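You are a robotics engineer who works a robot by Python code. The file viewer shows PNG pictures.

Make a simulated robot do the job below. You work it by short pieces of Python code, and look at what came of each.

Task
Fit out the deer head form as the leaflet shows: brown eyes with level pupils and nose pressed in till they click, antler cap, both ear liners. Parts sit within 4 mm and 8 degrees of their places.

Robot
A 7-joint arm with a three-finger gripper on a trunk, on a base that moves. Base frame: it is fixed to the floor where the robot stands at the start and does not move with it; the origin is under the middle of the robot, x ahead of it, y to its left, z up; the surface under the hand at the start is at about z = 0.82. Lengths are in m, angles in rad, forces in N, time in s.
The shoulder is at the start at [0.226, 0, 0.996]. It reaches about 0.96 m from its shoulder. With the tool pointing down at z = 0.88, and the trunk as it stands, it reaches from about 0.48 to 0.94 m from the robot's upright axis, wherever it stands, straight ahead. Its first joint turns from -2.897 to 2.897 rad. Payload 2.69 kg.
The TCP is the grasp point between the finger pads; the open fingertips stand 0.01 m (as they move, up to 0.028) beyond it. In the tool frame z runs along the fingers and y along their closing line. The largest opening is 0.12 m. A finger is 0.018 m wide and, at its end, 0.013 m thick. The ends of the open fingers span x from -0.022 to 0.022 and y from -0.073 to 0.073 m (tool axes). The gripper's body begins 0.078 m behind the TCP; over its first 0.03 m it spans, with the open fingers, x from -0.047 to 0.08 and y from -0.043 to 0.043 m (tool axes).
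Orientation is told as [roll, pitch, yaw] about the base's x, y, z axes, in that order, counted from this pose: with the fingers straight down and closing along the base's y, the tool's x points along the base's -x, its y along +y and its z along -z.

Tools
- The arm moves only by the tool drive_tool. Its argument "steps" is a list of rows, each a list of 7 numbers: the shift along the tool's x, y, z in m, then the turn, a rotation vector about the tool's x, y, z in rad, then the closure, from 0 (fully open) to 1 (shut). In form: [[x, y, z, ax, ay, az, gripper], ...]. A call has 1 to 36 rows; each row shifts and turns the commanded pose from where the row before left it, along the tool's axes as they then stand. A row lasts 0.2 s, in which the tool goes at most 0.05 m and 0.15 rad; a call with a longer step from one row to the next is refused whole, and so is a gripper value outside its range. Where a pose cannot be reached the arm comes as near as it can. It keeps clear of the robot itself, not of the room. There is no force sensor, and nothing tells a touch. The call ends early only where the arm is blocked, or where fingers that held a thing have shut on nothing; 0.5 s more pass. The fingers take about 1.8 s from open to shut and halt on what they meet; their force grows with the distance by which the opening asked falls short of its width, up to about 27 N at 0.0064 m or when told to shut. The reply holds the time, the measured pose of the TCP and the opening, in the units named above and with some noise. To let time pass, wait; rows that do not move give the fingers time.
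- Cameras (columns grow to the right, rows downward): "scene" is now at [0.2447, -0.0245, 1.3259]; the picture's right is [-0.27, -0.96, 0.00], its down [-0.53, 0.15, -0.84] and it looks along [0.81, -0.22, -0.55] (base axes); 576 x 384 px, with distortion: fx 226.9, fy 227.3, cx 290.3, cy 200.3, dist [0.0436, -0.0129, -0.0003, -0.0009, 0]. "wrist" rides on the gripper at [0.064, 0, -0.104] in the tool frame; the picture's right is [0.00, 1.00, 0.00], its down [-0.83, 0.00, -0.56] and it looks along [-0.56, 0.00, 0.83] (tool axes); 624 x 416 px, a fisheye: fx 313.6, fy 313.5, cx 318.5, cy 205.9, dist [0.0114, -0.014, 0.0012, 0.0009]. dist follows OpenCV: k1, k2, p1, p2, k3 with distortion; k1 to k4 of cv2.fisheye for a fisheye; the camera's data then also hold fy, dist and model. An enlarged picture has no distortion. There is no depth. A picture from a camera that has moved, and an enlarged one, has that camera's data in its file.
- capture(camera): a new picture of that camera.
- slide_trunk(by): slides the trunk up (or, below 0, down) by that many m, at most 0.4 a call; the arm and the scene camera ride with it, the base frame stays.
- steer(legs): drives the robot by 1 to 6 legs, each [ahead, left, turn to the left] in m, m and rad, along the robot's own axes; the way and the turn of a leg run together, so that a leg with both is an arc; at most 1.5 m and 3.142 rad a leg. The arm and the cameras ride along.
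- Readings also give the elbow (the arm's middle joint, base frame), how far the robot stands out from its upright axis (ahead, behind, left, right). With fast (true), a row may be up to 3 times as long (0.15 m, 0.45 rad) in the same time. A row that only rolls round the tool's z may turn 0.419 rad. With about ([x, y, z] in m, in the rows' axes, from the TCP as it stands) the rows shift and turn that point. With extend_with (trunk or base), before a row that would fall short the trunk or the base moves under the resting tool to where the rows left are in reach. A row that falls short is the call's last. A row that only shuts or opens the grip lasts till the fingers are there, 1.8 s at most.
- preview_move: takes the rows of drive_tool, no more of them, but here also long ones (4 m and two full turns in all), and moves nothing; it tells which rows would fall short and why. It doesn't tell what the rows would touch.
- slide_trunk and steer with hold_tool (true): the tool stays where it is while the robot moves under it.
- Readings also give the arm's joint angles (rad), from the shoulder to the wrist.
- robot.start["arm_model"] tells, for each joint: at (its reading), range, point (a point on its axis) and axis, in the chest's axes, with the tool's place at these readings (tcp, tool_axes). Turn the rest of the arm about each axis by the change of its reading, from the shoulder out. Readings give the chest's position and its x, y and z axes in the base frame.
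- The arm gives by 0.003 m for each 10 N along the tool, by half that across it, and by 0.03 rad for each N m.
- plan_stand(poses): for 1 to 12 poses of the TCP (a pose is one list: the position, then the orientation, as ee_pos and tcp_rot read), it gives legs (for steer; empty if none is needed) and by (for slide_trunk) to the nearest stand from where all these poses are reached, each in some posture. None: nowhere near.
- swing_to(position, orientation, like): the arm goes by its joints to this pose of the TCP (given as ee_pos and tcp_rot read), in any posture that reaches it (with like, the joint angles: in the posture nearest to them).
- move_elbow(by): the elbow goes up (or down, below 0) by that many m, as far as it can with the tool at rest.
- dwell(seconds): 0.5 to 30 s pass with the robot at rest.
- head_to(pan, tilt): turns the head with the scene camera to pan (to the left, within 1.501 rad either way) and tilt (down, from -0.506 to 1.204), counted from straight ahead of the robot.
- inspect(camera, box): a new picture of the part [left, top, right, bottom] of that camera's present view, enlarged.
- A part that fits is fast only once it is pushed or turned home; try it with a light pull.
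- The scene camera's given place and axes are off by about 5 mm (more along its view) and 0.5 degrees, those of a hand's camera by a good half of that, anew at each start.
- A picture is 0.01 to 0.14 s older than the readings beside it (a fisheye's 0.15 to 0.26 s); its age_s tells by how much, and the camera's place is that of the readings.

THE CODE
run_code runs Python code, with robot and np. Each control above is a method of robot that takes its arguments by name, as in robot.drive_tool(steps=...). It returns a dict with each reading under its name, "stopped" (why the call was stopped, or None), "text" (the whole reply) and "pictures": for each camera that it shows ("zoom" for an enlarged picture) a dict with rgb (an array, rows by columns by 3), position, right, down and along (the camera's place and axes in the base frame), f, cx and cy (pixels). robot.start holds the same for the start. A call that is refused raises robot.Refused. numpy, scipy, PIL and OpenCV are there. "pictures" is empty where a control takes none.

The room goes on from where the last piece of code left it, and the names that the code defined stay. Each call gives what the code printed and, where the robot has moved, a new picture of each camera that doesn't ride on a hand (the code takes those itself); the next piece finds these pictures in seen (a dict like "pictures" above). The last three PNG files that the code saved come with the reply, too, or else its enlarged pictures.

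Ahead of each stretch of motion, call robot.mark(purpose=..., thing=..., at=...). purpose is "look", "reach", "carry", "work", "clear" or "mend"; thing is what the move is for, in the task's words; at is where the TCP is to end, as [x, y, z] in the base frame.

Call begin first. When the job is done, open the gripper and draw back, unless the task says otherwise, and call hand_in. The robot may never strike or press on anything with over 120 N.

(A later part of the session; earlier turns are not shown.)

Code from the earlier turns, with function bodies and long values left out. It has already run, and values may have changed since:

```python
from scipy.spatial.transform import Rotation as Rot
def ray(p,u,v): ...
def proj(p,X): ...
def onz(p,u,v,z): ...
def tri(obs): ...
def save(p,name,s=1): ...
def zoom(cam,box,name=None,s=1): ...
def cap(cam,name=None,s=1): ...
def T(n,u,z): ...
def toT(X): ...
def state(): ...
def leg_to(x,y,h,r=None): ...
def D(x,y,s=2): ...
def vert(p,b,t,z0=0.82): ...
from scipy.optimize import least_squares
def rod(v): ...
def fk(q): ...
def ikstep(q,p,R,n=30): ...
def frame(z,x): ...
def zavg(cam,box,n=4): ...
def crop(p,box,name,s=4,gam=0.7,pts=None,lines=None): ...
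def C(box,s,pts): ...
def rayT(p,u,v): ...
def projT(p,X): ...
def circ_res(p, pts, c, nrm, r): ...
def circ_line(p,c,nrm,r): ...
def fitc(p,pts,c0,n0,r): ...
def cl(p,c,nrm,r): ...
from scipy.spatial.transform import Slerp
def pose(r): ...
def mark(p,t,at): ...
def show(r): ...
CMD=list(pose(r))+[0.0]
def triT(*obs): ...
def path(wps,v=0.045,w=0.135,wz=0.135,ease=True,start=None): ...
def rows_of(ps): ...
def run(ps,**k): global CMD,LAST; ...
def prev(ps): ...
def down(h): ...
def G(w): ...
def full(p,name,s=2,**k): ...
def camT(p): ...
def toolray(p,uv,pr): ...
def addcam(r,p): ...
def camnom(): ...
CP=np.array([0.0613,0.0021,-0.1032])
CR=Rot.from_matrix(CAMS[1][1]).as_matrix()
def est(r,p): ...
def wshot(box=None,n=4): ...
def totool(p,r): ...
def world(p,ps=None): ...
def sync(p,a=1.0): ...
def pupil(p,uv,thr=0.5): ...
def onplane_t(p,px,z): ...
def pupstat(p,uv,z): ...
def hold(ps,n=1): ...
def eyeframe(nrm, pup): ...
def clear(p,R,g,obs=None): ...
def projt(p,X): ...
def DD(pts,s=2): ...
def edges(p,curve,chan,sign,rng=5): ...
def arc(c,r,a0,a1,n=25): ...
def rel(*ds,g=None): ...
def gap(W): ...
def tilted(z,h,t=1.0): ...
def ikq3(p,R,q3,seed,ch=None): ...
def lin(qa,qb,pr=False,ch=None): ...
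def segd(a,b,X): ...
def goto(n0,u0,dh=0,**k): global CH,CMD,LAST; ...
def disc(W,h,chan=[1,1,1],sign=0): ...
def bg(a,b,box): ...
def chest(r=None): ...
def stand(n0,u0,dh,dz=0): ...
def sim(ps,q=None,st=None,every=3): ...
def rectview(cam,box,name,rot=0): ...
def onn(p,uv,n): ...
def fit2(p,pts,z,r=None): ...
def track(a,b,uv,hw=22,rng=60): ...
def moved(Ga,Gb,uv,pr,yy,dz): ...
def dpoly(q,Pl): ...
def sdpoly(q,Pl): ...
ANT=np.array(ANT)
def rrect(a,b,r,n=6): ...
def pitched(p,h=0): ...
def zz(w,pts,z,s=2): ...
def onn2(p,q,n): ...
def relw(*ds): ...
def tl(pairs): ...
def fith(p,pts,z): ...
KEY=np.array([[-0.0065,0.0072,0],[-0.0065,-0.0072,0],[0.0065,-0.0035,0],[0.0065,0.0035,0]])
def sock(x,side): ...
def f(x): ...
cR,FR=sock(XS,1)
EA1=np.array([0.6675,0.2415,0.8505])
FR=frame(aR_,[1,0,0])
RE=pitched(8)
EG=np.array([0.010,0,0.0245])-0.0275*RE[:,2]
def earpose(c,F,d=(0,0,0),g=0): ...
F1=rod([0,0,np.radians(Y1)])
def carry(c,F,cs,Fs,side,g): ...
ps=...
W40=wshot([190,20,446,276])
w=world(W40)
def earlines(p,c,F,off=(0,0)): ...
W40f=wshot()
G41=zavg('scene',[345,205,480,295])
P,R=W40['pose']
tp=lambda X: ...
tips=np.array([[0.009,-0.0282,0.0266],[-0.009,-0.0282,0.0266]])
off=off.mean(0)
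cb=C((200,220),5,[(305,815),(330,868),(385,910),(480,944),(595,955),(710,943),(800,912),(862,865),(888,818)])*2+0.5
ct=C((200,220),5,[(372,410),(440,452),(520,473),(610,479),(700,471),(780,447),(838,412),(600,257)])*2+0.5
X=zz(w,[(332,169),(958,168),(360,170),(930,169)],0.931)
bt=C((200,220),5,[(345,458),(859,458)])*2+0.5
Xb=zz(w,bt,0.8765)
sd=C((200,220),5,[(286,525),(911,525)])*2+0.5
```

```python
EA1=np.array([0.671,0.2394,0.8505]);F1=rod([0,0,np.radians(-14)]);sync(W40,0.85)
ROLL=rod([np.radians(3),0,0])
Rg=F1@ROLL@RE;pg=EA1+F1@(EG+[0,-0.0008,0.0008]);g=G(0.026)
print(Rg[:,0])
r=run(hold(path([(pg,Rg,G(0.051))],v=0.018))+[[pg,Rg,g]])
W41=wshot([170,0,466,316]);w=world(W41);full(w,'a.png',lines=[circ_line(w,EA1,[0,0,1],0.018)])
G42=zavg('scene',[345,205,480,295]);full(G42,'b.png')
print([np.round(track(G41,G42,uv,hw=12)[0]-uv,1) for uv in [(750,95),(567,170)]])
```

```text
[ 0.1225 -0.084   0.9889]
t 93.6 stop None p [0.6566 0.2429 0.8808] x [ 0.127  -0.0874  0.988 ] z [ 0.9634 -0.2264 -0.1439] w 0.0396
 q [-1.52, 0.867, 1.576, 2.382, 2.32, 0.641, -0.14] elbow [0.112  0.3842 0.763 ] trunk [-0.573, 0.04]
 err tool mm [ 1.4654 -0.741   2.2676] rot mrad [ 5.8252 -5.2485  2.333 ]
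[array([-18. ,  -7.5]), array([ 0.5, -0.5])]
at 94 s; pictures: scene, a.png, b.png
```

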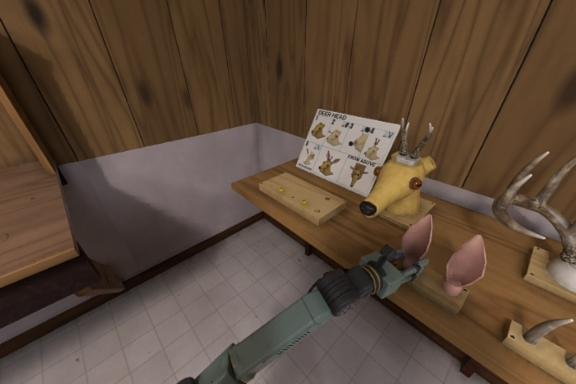

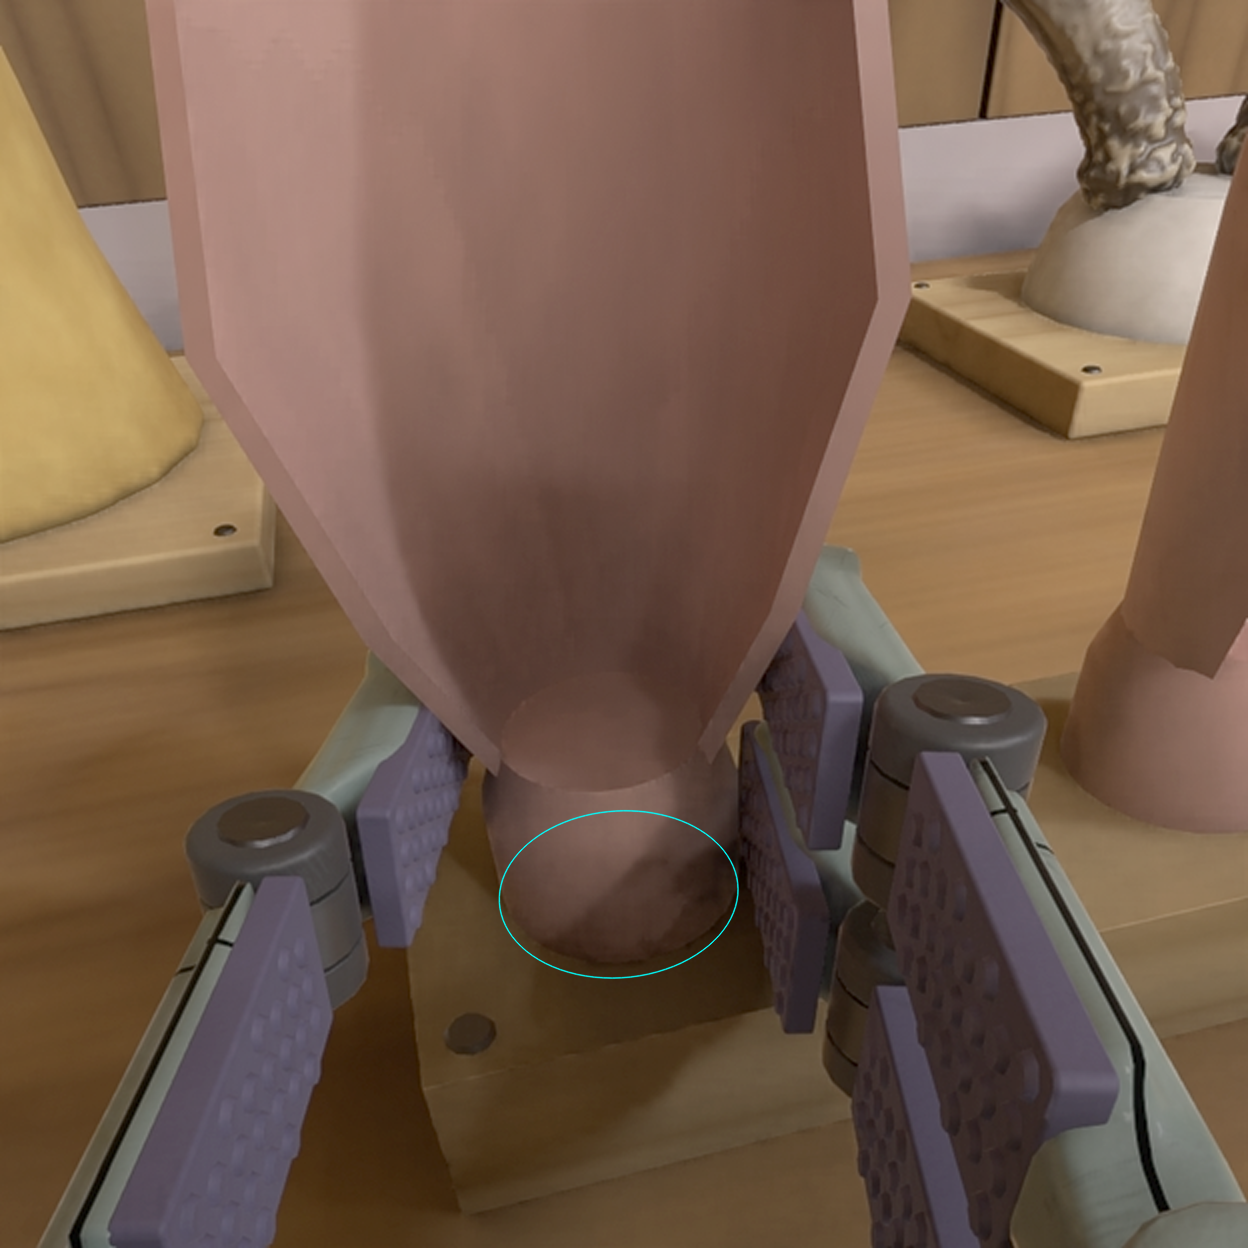

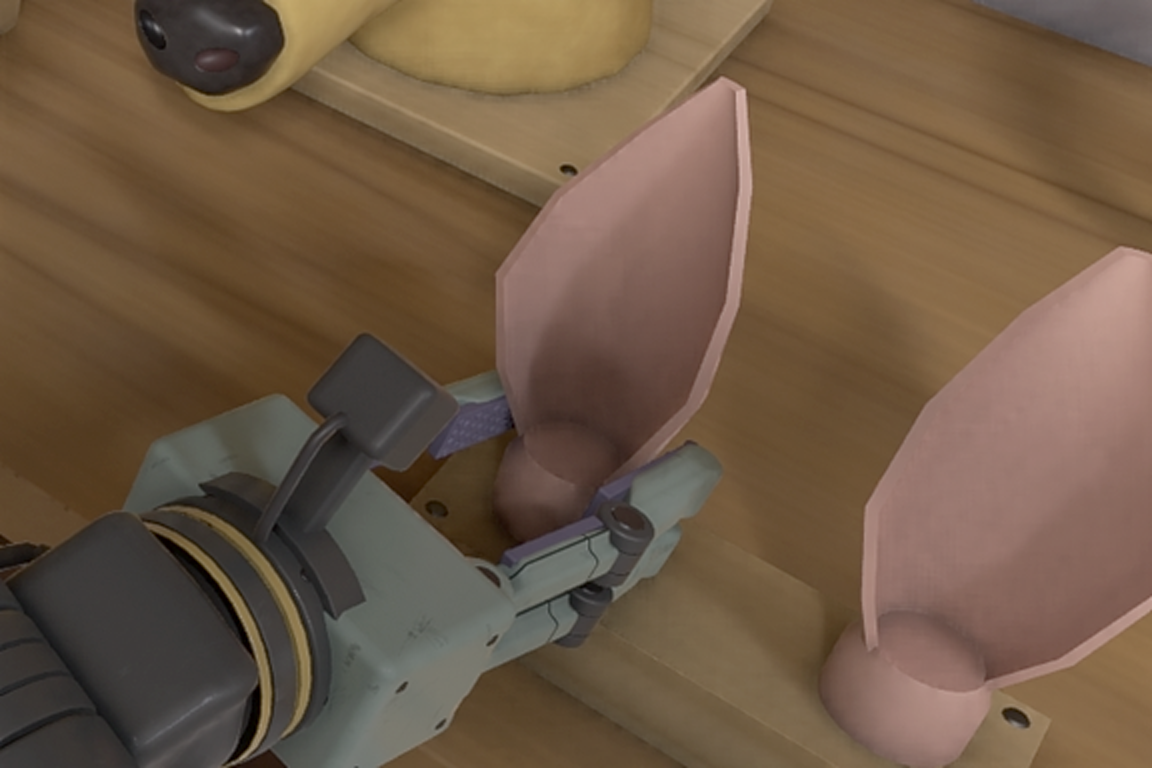

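```python
mark('carry','ear liner',earpose(cR,FR)[0])
ps=[[pg+np.array(k),Rg,g] for k in ([0,0,0.006],[0,0,0.022],[0,0.002,0.055],[0,0.006,0.095],[0.002,0.012,0.12])]
r=run(hold(ps))
W42=wshot([170,0,466,316]);W42b=wshot([250,130,386,266]);full(W42,'a.png');full(W42b,'c.png')
G43=zavg('scene',[345,160,495,260]);full(G43,'b.png')
```

```text
t 95.4 stop None p [0.6542 0.251  0.9983] x [ 0.1263 -0.0831  0.9885] z [ 0.9626 -0.2307 -0.1424] w 0.0396
 q [-1.34, 1.08, 1.218, 2.391, 2.15, 0.791, -0.333] elbow [0.1542 0.4349 0.8348] trunk [-0.573, 0.04]
 err tool mm [-1.227   4.166  -0.7496] rot mrad [ 1.5877 -3.5454 -1.7234]
at 95 s; pictures: scene, a.png, c.png, b.png
```

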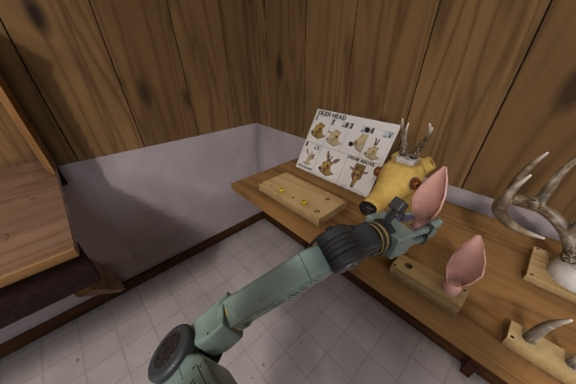

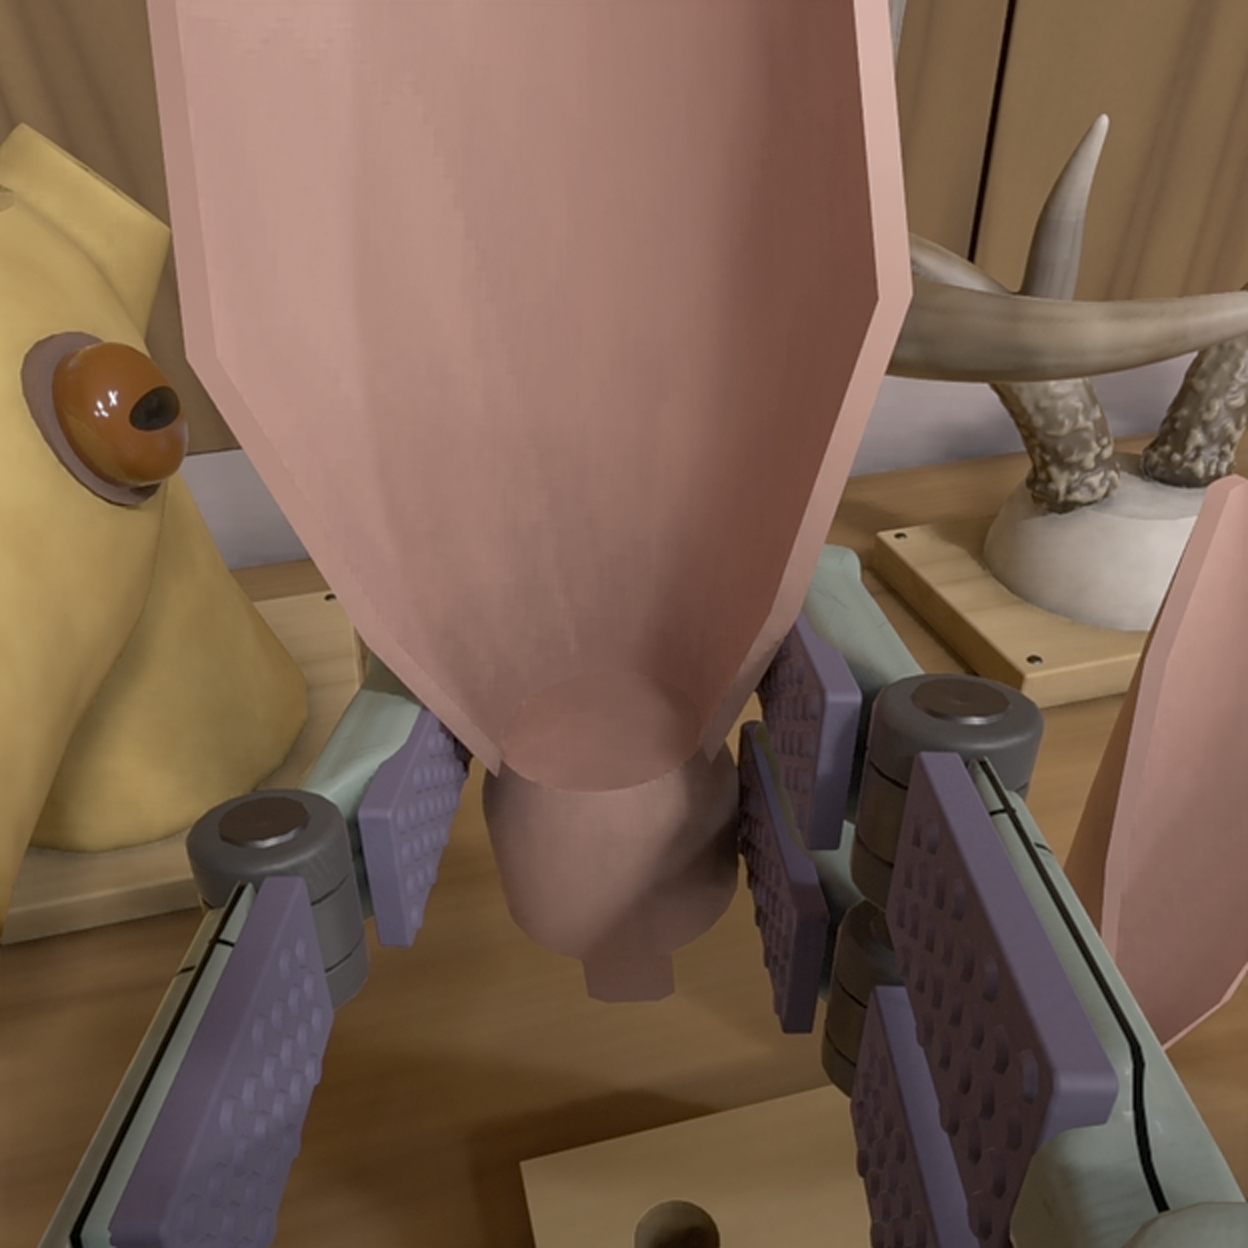

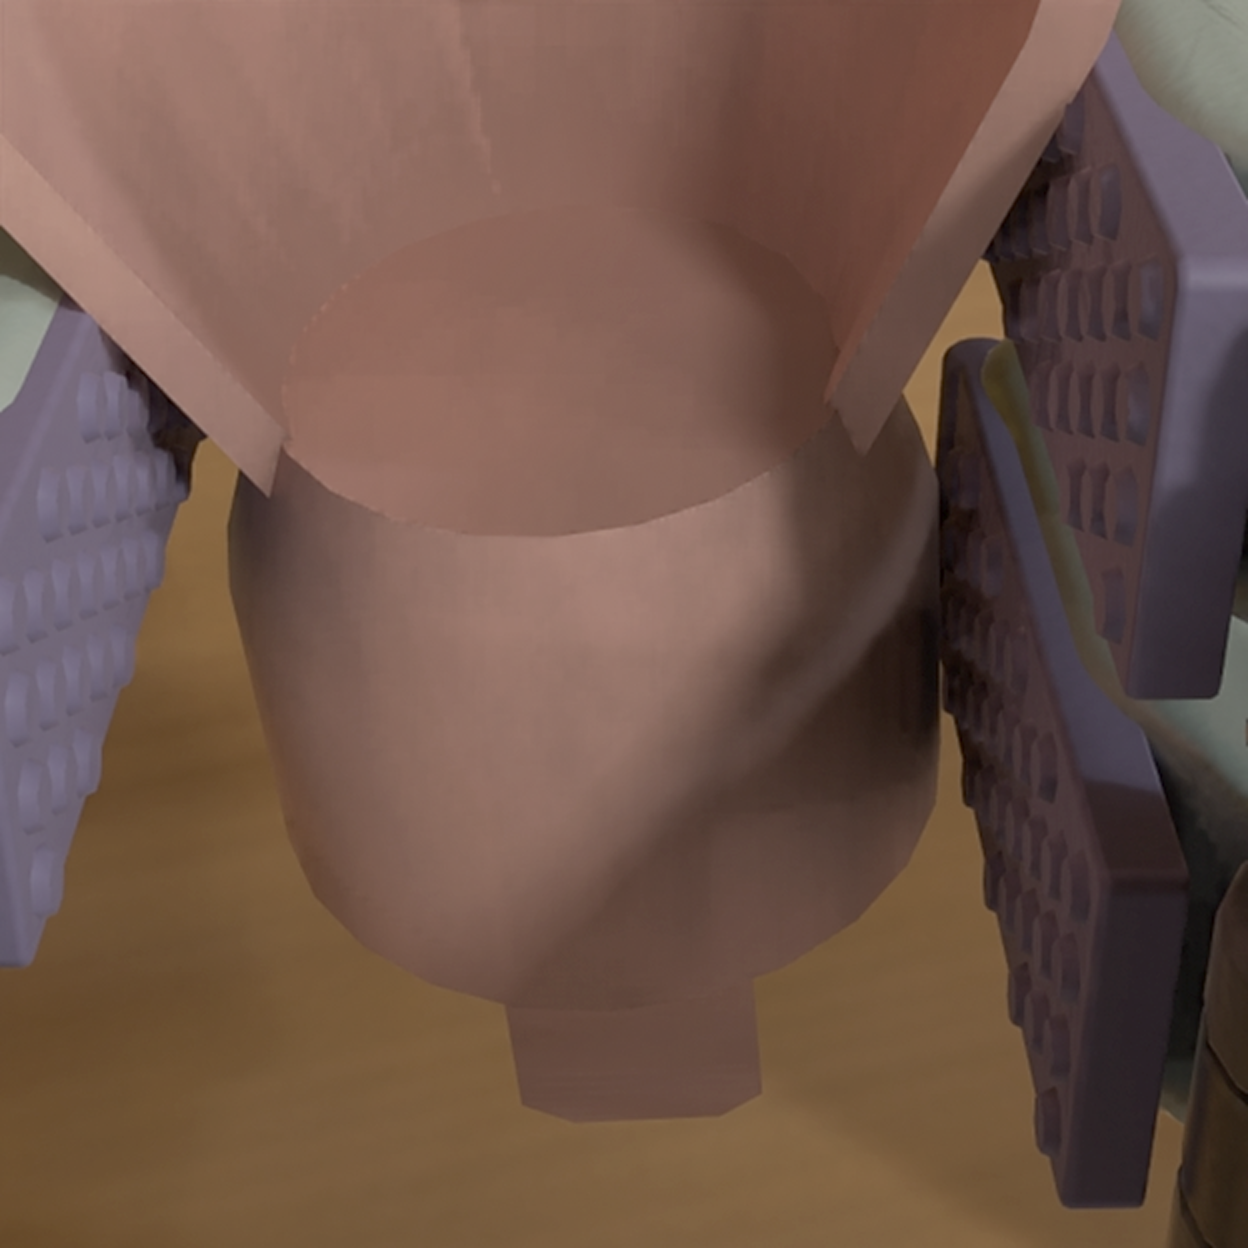

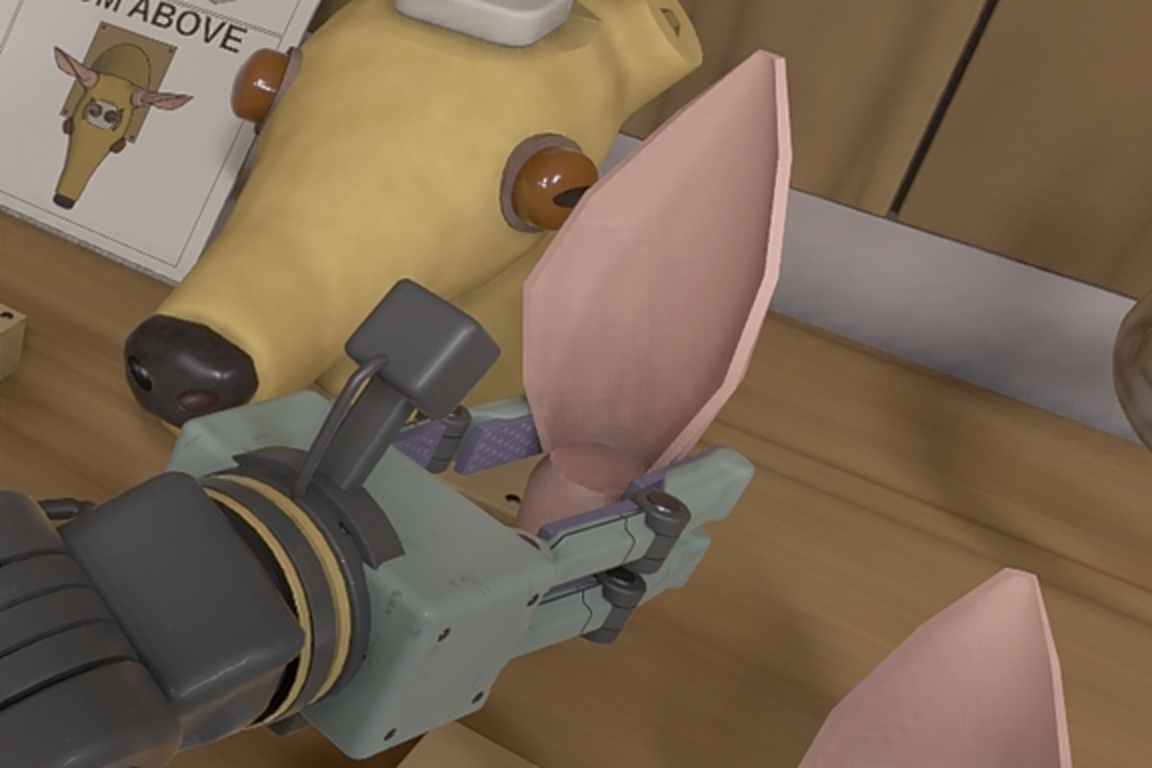

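```python
def cres_t(p,pts,c,F,r):
    t=np.linspace(0,2*np.pi,181);Pp=projt(p,c+r*(np.outer(np.cos(t),F[:,0])+np.outer(np.sin(t),F[:,1])));out=[]
    for q in pts:
        i=np.argmin(np.linalg.norm((Pp[:-1]+Pp[1:])/2-q,axis=1));e=Pp[i+1]-Pp[i];e/=np.linalg.norm(e);w_=q-Pp[i];out.append(e[0]*w_[1]-e[1]*w_[0])
    return np.array(out)
def sym(v): return np.array([[v[0],v[1],v[2]],[v[0],-v[1],v[2]]])/1000
P0,R0_=W40['pose'];c40=R0_.T@(EA1-P0);F40=R0_.T@F1
P1,R1_=W41['pose'];c41=R1_.T@(EA1-P1);F41=R1_.T@F1
o42=dict(W=W42,Wb=W42b,wo=[(185,358),(912,297)],wi=[(216,358),(879,302)],bt=[(270,498),(864,455)],
 cb=[(288,830),(312,892),(362,944),(432,983),(505,1003),(600,1011),(700,999),(790,965),(857,920),(910,863),(936,800)],
 ct=[(287,448),(335,494),(405,521),(470,533),(545,537),(640,525),(715,502),(785,465),(832,418),(590,206),(450,224),(360,270),(720,226)],
 pg=[(522,1104),(762,1092)],pt=[(577,1122),(720,1115)])
def earres(o,c,F,m,tw=0):
    tr=lambda X:c+X@F.T;Tw=rod([0,0,tw])
    return np.r_[(projt(o['W'],tr(sym(m[0:3])))-DD(o['wo'])).ravel(),(projt(o['W'],tr(sym(m[3:6])))-DD(o['wi'])).ravel(),0.5*(projt(o['Wb'],tr(sym(m[6:9])))-DD(o['bt'])).ravel(),
      0.5*cres_t(o['Wb'],DD(o['cb']),c,F,m[9]/1000),0.3*cres_t(o['Wb'],DD(o['ct']),tr(np.array([m[10],0,m[11]])/1000),F,m[12]/1000),
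      0.5*(projt(o['Wb'],tr(sym(m[13:16])@Tw.T))-DD(o['pg'])).ravel(),0.5*(projt(o['Wb'],tr(sym(m[16:19])@Tw.T))-DD(o['pt'])).ravel()]
m0=np.array([-13.3,32.3,80.5,-13.8,29.3,80.5,-7.5,14,26,18,0.01,28,13.5,-6,6.4,-18,-4.5,4.2,-22.])
sg=np.array([1,1,0.7,2,2,2,1,1,2,0.15,0.3,3,2,0.2,1,5,0.5,2,5])
def f(x):
    m=x[:19];ca=c40+x[19:22]/1000;Fa=F40@rod(x[22:25]/100);c=c41+x[25:28]/1000;F=F41@rod(x[28:31]/100);tr=lambda X:ca+X@Fa.T
    return np.r_[(m-m0)/sg*0.5,x[19:22]/1.5*0.5,x[22:24]/0.2*0.5,
      (projt(W40,tr(sym(m[0:3])))-DD([(332,169),(958,168)])).ravel(),(projt(W40,tr(sym(m[3:6])))-DD([(360,170),(930,169)])).ravel(),(projt(W40,tr(sym(m[6:9])))-DD(bt)).ravel(),
      cres_t(W40,DD(cb),ca,Fa,m[9]/1000),0.6*cres_t(W40,DD(ct),tr(np.array([m[10],0,m[11]])/1000),Fa,m[12]/1000),earres(o42,c,F,m,x[31]/100)]
s=least_squares(f,np.r_[m0,np.full(13,0.01)]);x=s.x;EM=x[:19];print(np.round(x,2),np.std(s.fun));print(np.round(np.sqrt(np.diag(np.linalg.inv(s.jac.T@s.jac)))*0.5,2))
ce=c41+x[25:28]/1000;Fe=F41@rod(x[28:31]/100);print(ce,Fe)
# check with the scene camera: tip
P,R=W42['pose'];tipm=np.array([0.0124,0,0.159])
print('tip upright',projT(G41,EA1+F1@tipm)*2+0.5+off,'(753,91)','tip now',projT(G43,P+R@(ce+Fe@tipm))*2+0.5,'(772,55)','base L tip',projT(G43,P+R@(ce+Fe@sym(EM[6:9])[0]))*2+0.5)
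crop(G43,(230,170,400,330),'a.png',5,pts=projT(G43,P+(ce+np.vstack([sym(EM[0:3]),sym(EM[6:9])])@Fe.T)@R.T),lines=[circ_line(G43,P+R@(ce+Fe@[0,0,EM[11]/1000]),R@Fe[:,2],EM[12]/1000)])
```

```text
[-14.26  32.04  80.46 -14.77  29.1   80.43  -6.75  14.    25.29  18.    -0.61  27.68  13.66  -6.02   7.04 -21.62  -4.33   4.3  -25.67   0.1   -0.01
  -0.04  -0.13   0.16  -1.02   1.     0.43   2.1   -3.04  -1.41  -0.16   0.67] 0.4093295246824205
[0.7  0.24 0.4  0.83 0.24 0.41 0.44 0.1  0.33 0.09 0.26 0.23 0.1  0.2  0.09 0.36 0.46 0.09 0.63 0.41 0.07 0.82 0.09 0.2  0.57 0.43 0.04 0.58 0.09
 0.4  0.4  1.05]
[-0.0264  0.0018  0.0217] [[ 0.1576 -0.084   0.9839]
 [ 0.0059 -0.9963 -0.086 ]
 [ 0.9875  0.0193 -0.1566]]
tip upright [[747.3406  92.4538]] (753,91) tip now [[771.8431  52.7087]] (772,55) base L tip [[548.2149 454.0716]]
at 95 s; pictures: a.png
```

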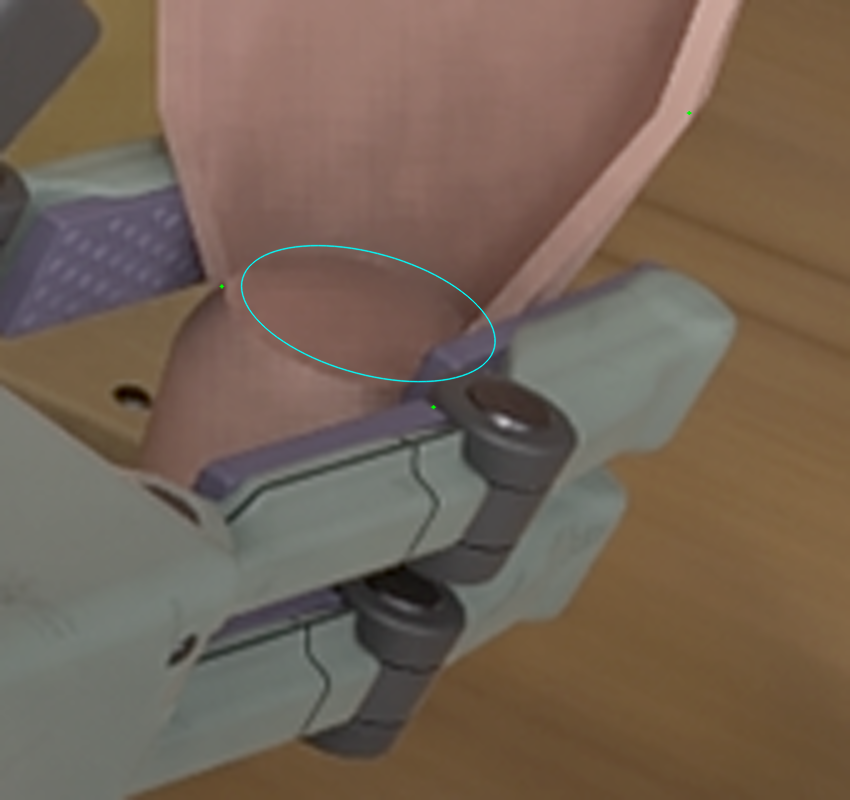

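```python
ST=np.array([0.8846,0.392,1.034])
def spheres():
    out=[]
    for sgn in (1,-1):
        for z in np.linspace(0.02,0.127,30):
            out.append(np.r_[ST+[np.interp(z,ANT[:,2],ANT[:,0])+0.0015,sgn*np.interp(z,ANT[:,2],ANT[:,1]),z],np.interp(z,[0.02,0.03,0.08,0.127],[0.012,0.009,0.0075,0.003])])
        for t in np.linspace(0,1,6): out.append(np.r_[ST+(1-t)*np.array([0.008,sgn*0.03,0.07])+t*np.array([0.023,sgn*0.034,0.108]),0.005])
        for n_ in np.linspace(-0.019,0.019,6): out.append(np.r_[ST+[n_,sgn*0.023,0.009],0.008])
        out.append(np.r_[0.8385,0.392+sgn*0.058,0.995,0.02])
    for n_,z_,r_ in [(0.70,0.945,0.028),(0.73,0.948,0.034),(0.77,0.957,0.043),(0.81,0.967,0.052),(0.85,0.975,0.06),(0.89,0.975,0.06)]: out.append(np.r_[n_,0.392,z_,r_])
    return np.array(out)
SP=spheres()
def clear2(p,R,w,sp=None):
    sp=SP if sp is None else sp;X=(sp[:,:3]-p)@R;h=w/2
    box=lambda lo,hi:np.linalg.norm(np.maximum(np.maximum(np.array(lo)-X,X-np.array(hi)),0),axis=1)-sp[:,3]
    return np.array([b.min() for b in [box([-.028,-.044,-.145],[.028,.044,-.08]),box([-.048,-.02,-.135],[0,.02,-.08]),box([0,-.017,-.14],[.085,.017,-.09]),box([-.023,h,-.08],[.023,h+.014,.028]),box([-.026,h,-.08],[.026,h+.018,-.012]),box([-.012,-h-.018,-.08],[.012,-h,.028])]])
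def hand(c,F,d=(0,0,0)):
    R=F@Fe.T;return (c+F@np.array(d)-R@ce,R,g)
Fn=CMD[1]@Fe;m=Slerp([0,1],Rot.from_matrix([Fn,FR]));M=lambda t:m(t).as_matrix()
ps=path([hand(np.array([0.705,0.335,1.05]),M(0.3)),hand(np.array([0.80,0.47,1.075]),M(0.8)),hand(np.array([0.885,0.485,1.072]),M(1)),hand(cR,FR,(0,0,0.041))])
print(np.array([clear2(p,R,0.04) for p,R,_ in ps+[hand(cR,FR)]]));print(clear2(*hand(cR,FR)[:2],0.052))
print(np.array([(np.linalg.norm(SP[:,:3]-(p+R@(ce+Fe@[0,0,-0.026])),axis=1)-SP[:,3]).min() for p,R,_ in ps]))
prev(ps+[list(hand(cR,FR))]);sim(ps)
```

```text
[[0.1105 0.1221 0.1446 0.1284 0.1309 0.0788]
 [0.1096 0.1145 0.1441 0.1148 0.1196 0.0735]
 [0.1124 0.1106 0.1462 0.1041 0.1125 0.0713]
 [0.1136 0.1054 0.1453 0.088  0.104  0.0667]
 [0.1196 0.1055 0.1486 0.0776 0.0973 0.0684]
 [0.1294 0.113  0.1585 0.0718 0.0949 0.0745]
 [0.1403 0.1241 0.1676 0.0753 0.0972 0.0769]
 [0.1397 0.1242 0.1658 0.058  0.0872 0.0737]
 [0.1179 0.1136 0.1399 0.0429 0.0665 0.0765]
 [0.0877 0.0885 0.1132 0.0332 0.0445 0.087 ]
 [0.0589 0.0674 0.0878 0.0367 0.0318 0.0896]
 [0.044  0.0603 0.0758 0.0359 0.031  0.0893]
 [0.0371 0.0199 0.0641 0.016  0.011  0.0499]]
[0.0371 0.0199 0.0641 0.0106 0.0057 0.0516]
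[0.1064 0.0899 0.0768 0.0628 0.0501 0.0497 0.0517 0.0497 0.0418 0.0451 0.044  0.0486]
13 every row is in reach
0 [0.659 0.268 1.016] [-1.33  1.12  1.17  2.34  2.06  0.78 -0.33] 0.0 elb [0.155 0.442 0.852]
3 [0.698 0.362 1.083] [-1.24  1.29  1.    1.99  1.71  0.81 -0.3 ] 0.0 elb [0.182 0.462 0.914]
6 [0.76  0.468 1.099] [-1.07  1.38  0.92  1.51  1.47  0.88 -0.16] 0.0 elb [0.24  0.461 0.949]
9 [0.876 0.507 1.095] [-0.72  1.53  0.89  0.89  1.36  0.91 -0.07] 0.0 elb [0.356 0.417 1.003]
11 [0.937 0.497 1.084] [-0.48  1.63  0.84  0.45  1.3   0.92  0.17] 0.0 elb [0.422 0.36  1.04 ]
at 95 s; pictures: scene
```

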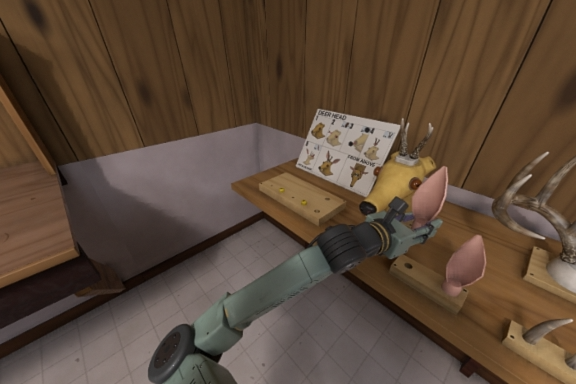

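```python
r=goto(-0.005,0.06,np.radians(21))
Fn=CMD[1]@Fe;m=Slerp([0,1],Rot.from_matrix([Fn,FR]))
ps=path([hand(np.array([0.73,0.345,1.05]),M(0.3)),hand(np.array([0.80,0.47,1.075]),M(0.8)),hand(np.array([0.885,0.485,1.072]),M(1)),hand(cR,FR,(0,0,0.041))])
print(np.array([clear2(p,R,0.04).min() for p,R,_ in ps]),np.array([(np.linalg.norm(SP[:,:3]-(p+R@(ce+Fe@[0,0,-0.026])),axis=1)-SP[:,3]).min() for p,R,_ in ps]))
r=run(hold(ps,2))
W43=wshot([170,0,466,316]);W43b=wshot([245,160,395,310]);full(W43,'a.png');full(W43b,'c.png')
G44=zavg('scene',[315,115,465,215]);full(G44,'b.png')
```

```text
t 96.6 stop None p [0.6976 0.28   0.9972] x [ 0.1267 -0.0825  0.9885] z [ 0.9632 -0.2278 -0.1425] w 0.0396
 q [-1.34, 1.08, 1.22, 2.391, 2.15, 0.791, -0.332] elbow [0.1942 0.4616 0.8355] trunk [-0.573, 0.04]
chest [0.1135 0.1019 0.9958] 0.36971032958188105
[0.0469 0.0498 0.0577 0.0587 0.0667 0.0723 0.0595 0.044  0.033  0.0318 0.031 ] [0.0759 0.0647 0.0553 0.0446 0.0438 0.0484 0.0511 0.0417 0.0451 0.044  0.0486]
t 99.6 stop None p [0.9348 0.497  1.0834] x [0.3271 0.5995 0.7305] z [ 0.9449 -0.2156 -0.2462] w 0.0396
 q [-0.703, 1.492, 0.908, 0.981, 1.44, 0.86, -0.168] elbow [0.4039 0.4403 0.9891] trunk [-0.573, 0.04]
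 err tool mm [-1.6606 -0.2513 -1.2348] rot mrad [-0.8333 -0.7697 -0.2185]
at 100 s; pictures: scene, a.png, c.png, b.png
```

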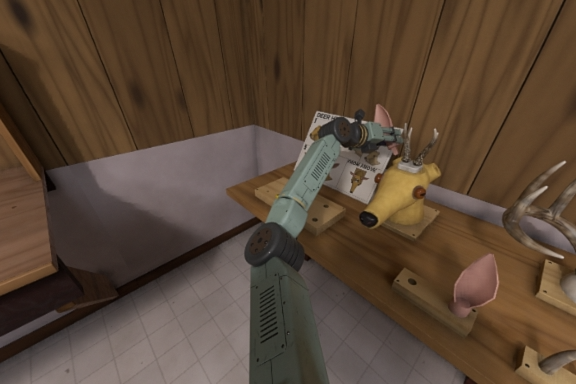

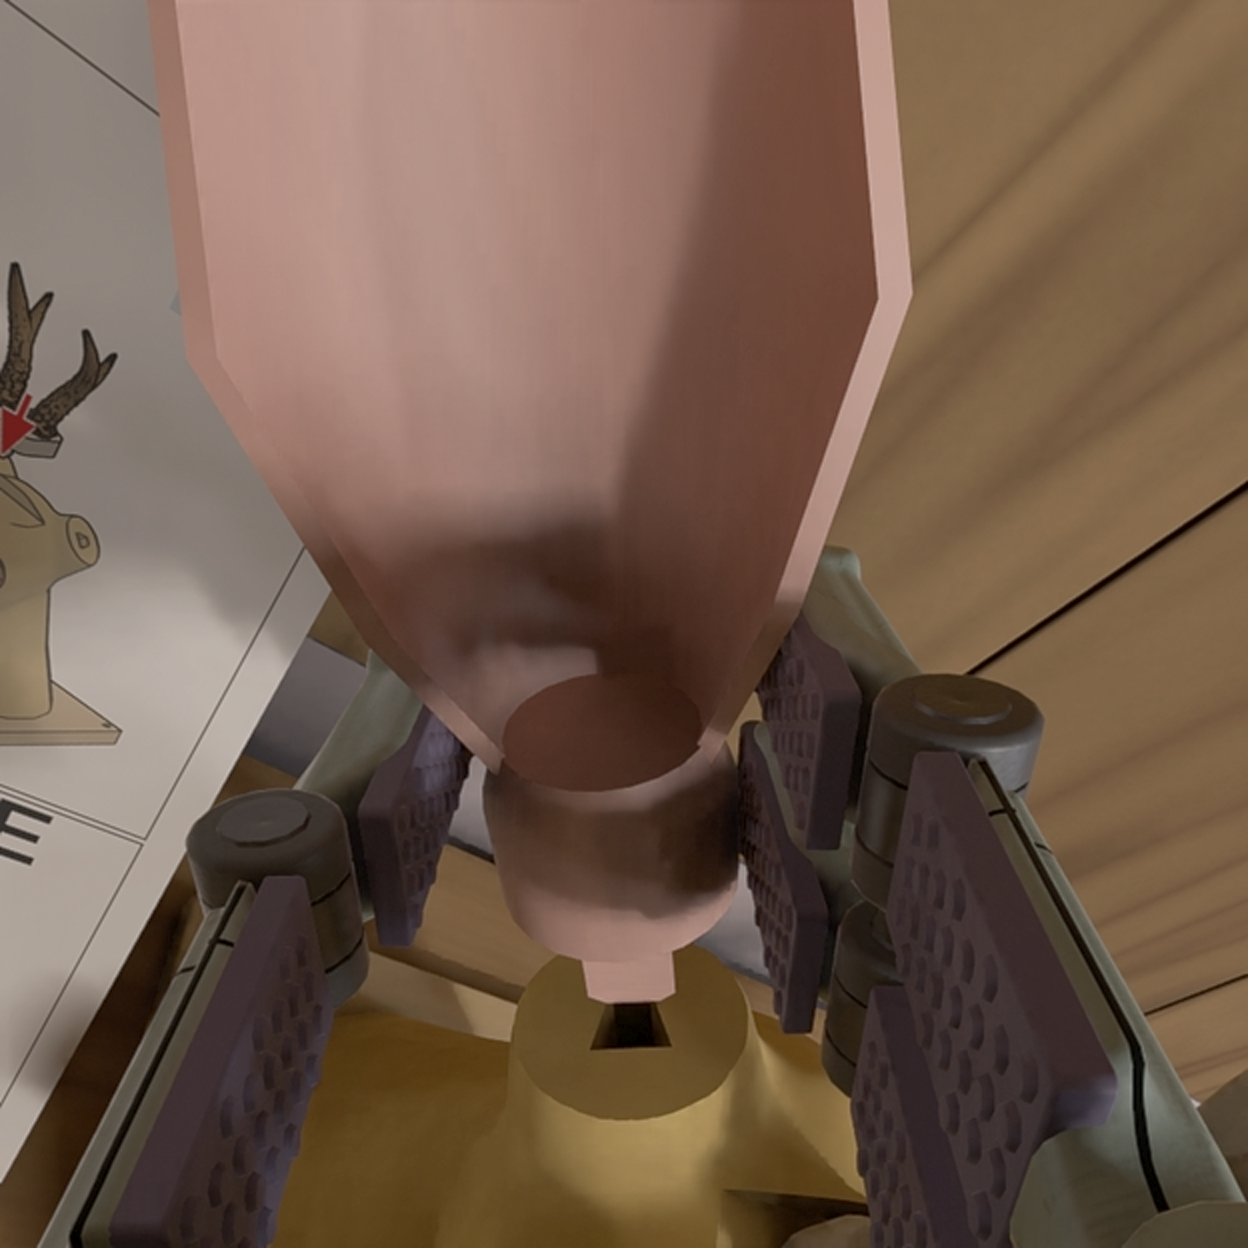

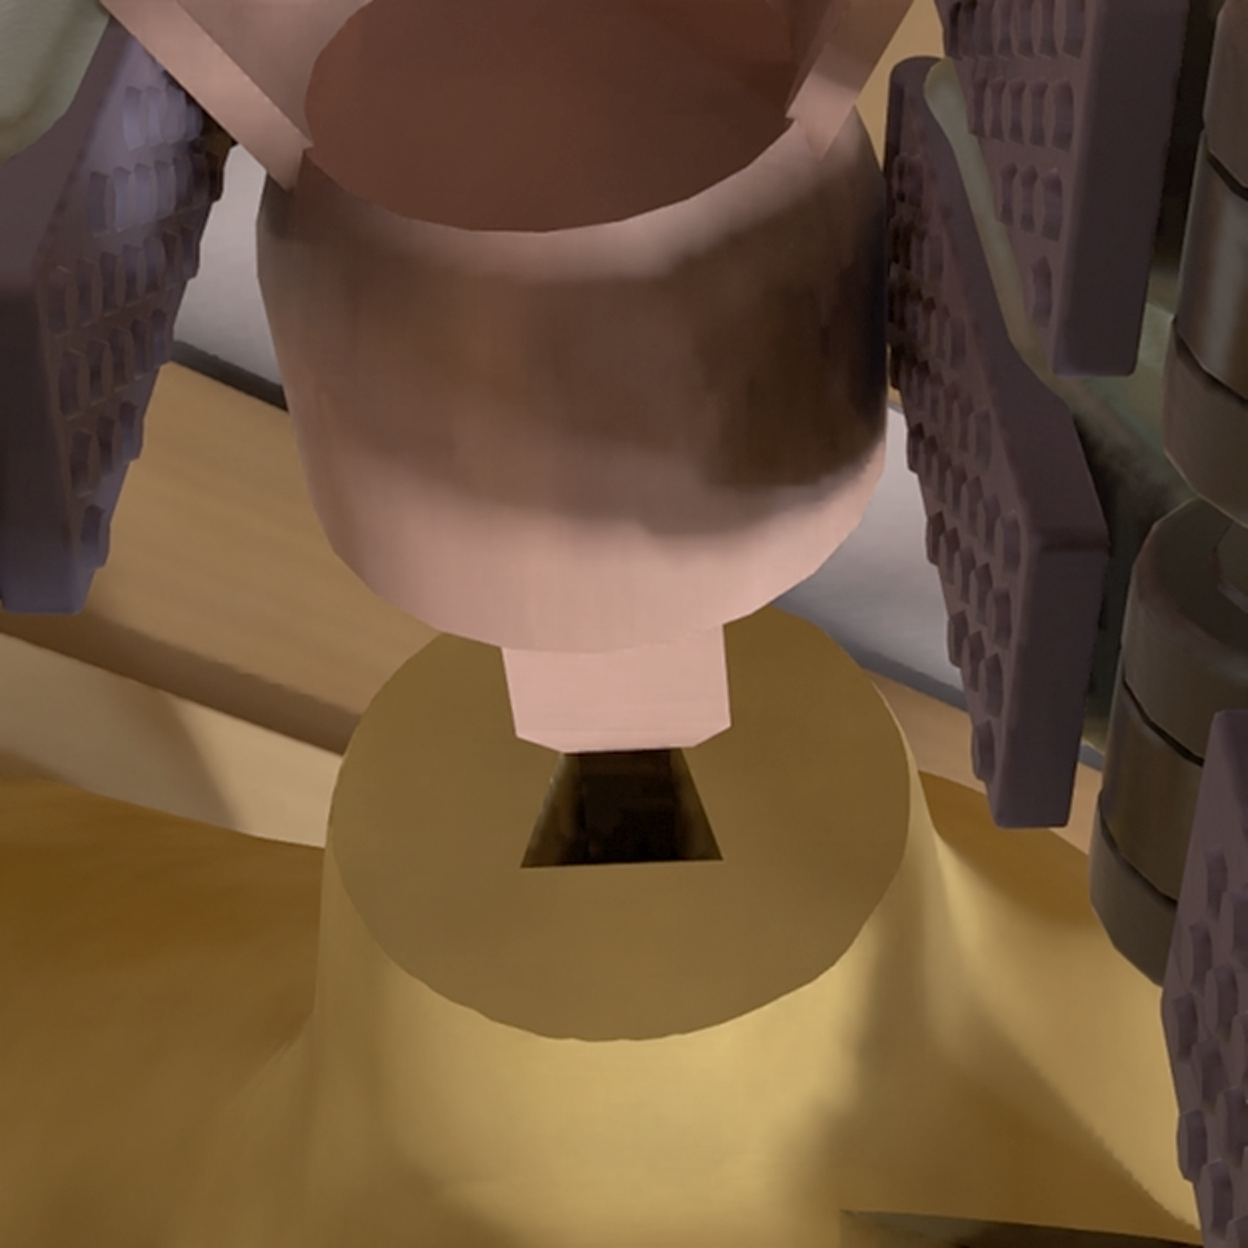

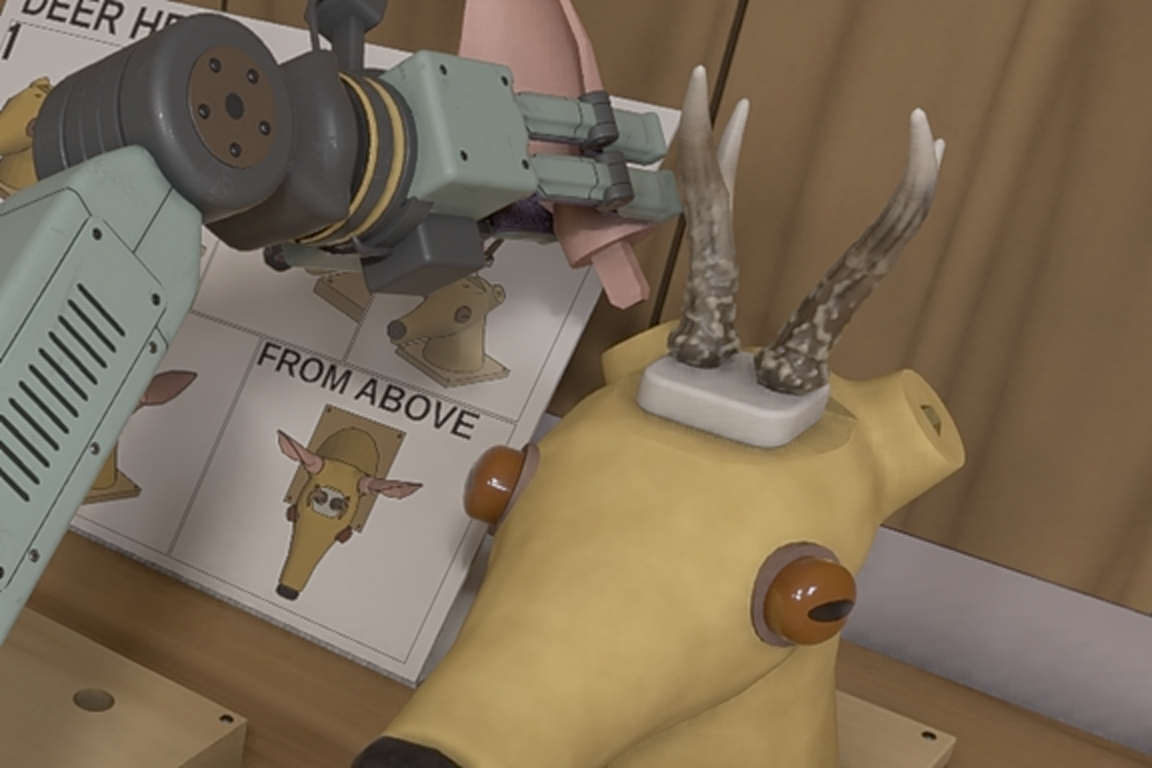

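```python
G44b=zavg('scene',[372,132,432,172])
def inear(W,pts,z):
    px=DD(pts);d=np.c_[(px[:,0]-W['cx'])/W['f'],(px[:,1]-W['cy'])/W['f'],np.ones(len(px))]@CR.T@Fe;o=Fe.T@(CP-ce)
    return o+d*((z-o[2])/d[:,2])[:,None]
rim=[(441,632),(385,682),(348,745),(331,815),(345,885),(385,955),(450,1003),(540,1034),(620,1041),(700,1030),(780,998),(840,957),(885,885),(910,800),(903,735),(872,680),(825,635),(778,607)]
for z in (-0.037,-0.040,-0.043):
    X=inear(W43b,rim,z)[:,:2];a=np.linalg.lstsq(np.c_[2*X,np.ones(len(X))],(X**2).sum(1),rcond=None)[0];rr=np.sqrt(a[2]+a[:2]@a[:2])
    K=inear(W43b,[(520,868),(723,860),(562,752),(681,749)],z)*1000
    print(z,a[:2]*1000,rr*1000,np.std(np.linalg.norm(X-a[:2],axis=1))*1000,'edge',K[:2].mean(0),np.linalg.norm(K[0]-K[1]),np.degrees(np.arctan2(-(K[0]-K[1])[0],(K[0]-K[1])[1])),K[2:].mean(0))
print(inear(W43b,[(517,736),(731,726)],-0.0216)*1000)
P,R=W43['pose'];print(1000*Fe.T@(R.T@(cR-P)-ce))
print(fitc(world(W43b),DD(rim),cR,FR[:,2],0.0212),R@Fe[:,2])
ew=lambda X:P+(ce+np.array(X)@Fe.T)@R.T
full(G44b,'a.png',pts=projT(G44b,ew(np.vstack([sym(EM[13:16]),sym(EM[16:19])]))),lines=[circ_line(G44b,ew([0,0,0]),R@Fe[:,2],0.018),circ_line(G44b,ew(np.r_[inear(W43b,[(621.5,864)],-0.040)[0]+[0.0065,0,0]]),FR[:,2],0.0212)])
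full(G44b,'b.png')
```

```text
-0.037 [1.1514 1.4832] 20.938421049184523 0.14888369196892212 edge [ -5.5098   1.3169 -37.    ] 14.345484500702124 -0.3104673644695492 [  4.5996   1.3304 -37.    ]
-0.04 [3.4764 1.7258] 21.378229468455796 0.15201097177031456 edge [ -3.3247   1.5559 -40.    ] 14.646809268558982 -0.3104673644695767 [  6.9971   1.5697 -40.    ]
-0.043 [5.8015 1.9683] 21.818037887727098 0.15513825157170377 edge [ -1.1395   1.7949 -43.    ] 14.948134036415839 -0.3104673644695494 [  9.3946   1.809  -43.    ]
[[ -6.0872   7.0357 -21.6   ]
 [ -6.0931  -7.1338 -21.6   ]]
[  1.6055  -0.3675 -39.863 ]
(array([0.9424, 0.4493, 1.0314]), array([0.1768, 0.68  , 0.7116]), np.float64(0.8220649730037424)) [0.1757 0.6897 0.7025]
at 100 s; pictures: a.png, b.png
```

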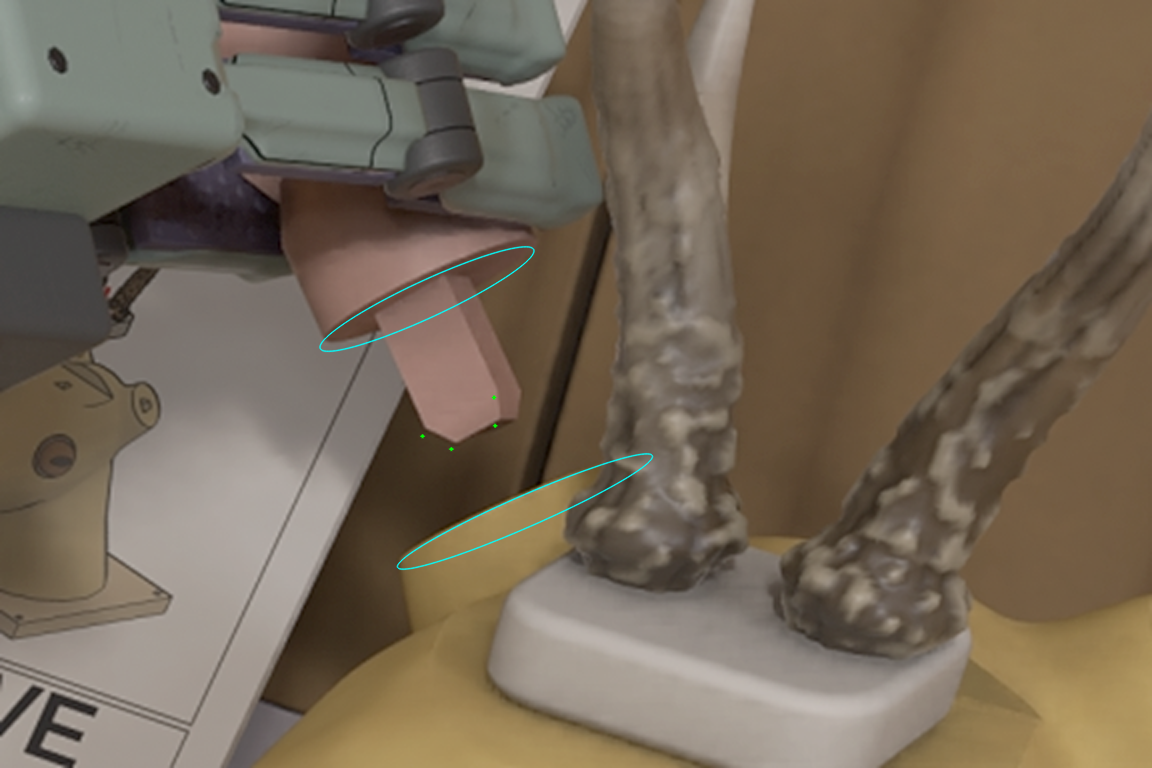

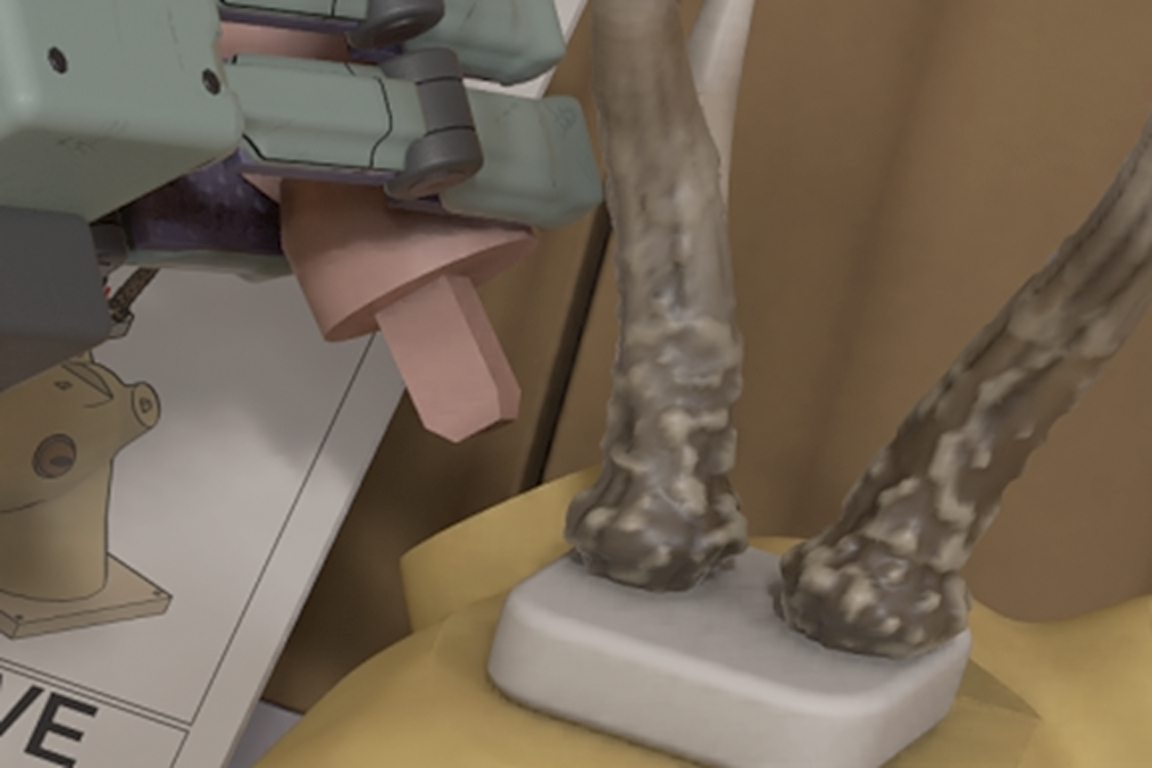

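```python
def rele(*ds):
    return [[CMD[0]+CMD[1]@Fe@(np.array(d[:3])/1000),CMD[1],CMD[2] if len(d)<4 else d[3]] for d in ds]
r=run(rele((2.5,1.2,-4),(3.3,1.6,-10),(3.3,1.6,-10),(3.3,1.6,-10)))
W44b=wshot([245,160,395,310]);G45b=zavg('scene',[372,132,432,172])
def et(X): return ce+np.array(X)@Fe.T
crop(W44b,(130,270,490,540),'a.png',3,lines=[projt(W44b,et(arc([0,0,-0.030],0.0213,0,360,90))),projt(W44b,et(KEY+[0,0,-0.030]))])
P,R=W44b['pose'];off=np.array(track(G44b,G45b,(470,410),hw=18)[0])-[470,410];print(off)
offs=DD([np.array([440.5,435])+off])[0]-projT(G45b,ew([sym(EM[13:16])[0],sym(EM[16:19])[0]])).mean(0)
crop(G45b,(150,110,370,310),'b.png',5,pts=projT(G45b,ew(np.vstack([sym(EM[13:16]),sym(EM[16:19])])))+offs,lines=[circ_line(G45b,ew([0,0,-0.030]),FR[:,2],0.0213)+offs])
```

```text
t 100.5 stop None p [0.9373 0.4923 1.0767] x [0.3271 0.5995 0.7305] z [ 0.9449 -0.2156 -0.2462] w 0.0396
 q [-0.709, 1.477, 0.92, 1.009, 1.452, 0.845, -0.183] elbow [0.4057 0.443  0.9827] trunk [-0.573, 0.04]
 err tool mm [ 0.9499 -0.2575 -1.0508] rot mrad [-0.8333 -0.7697 -0.2185]
[24.5 47. ]
at 101 s; pictures: scene, a.png, b.png
```

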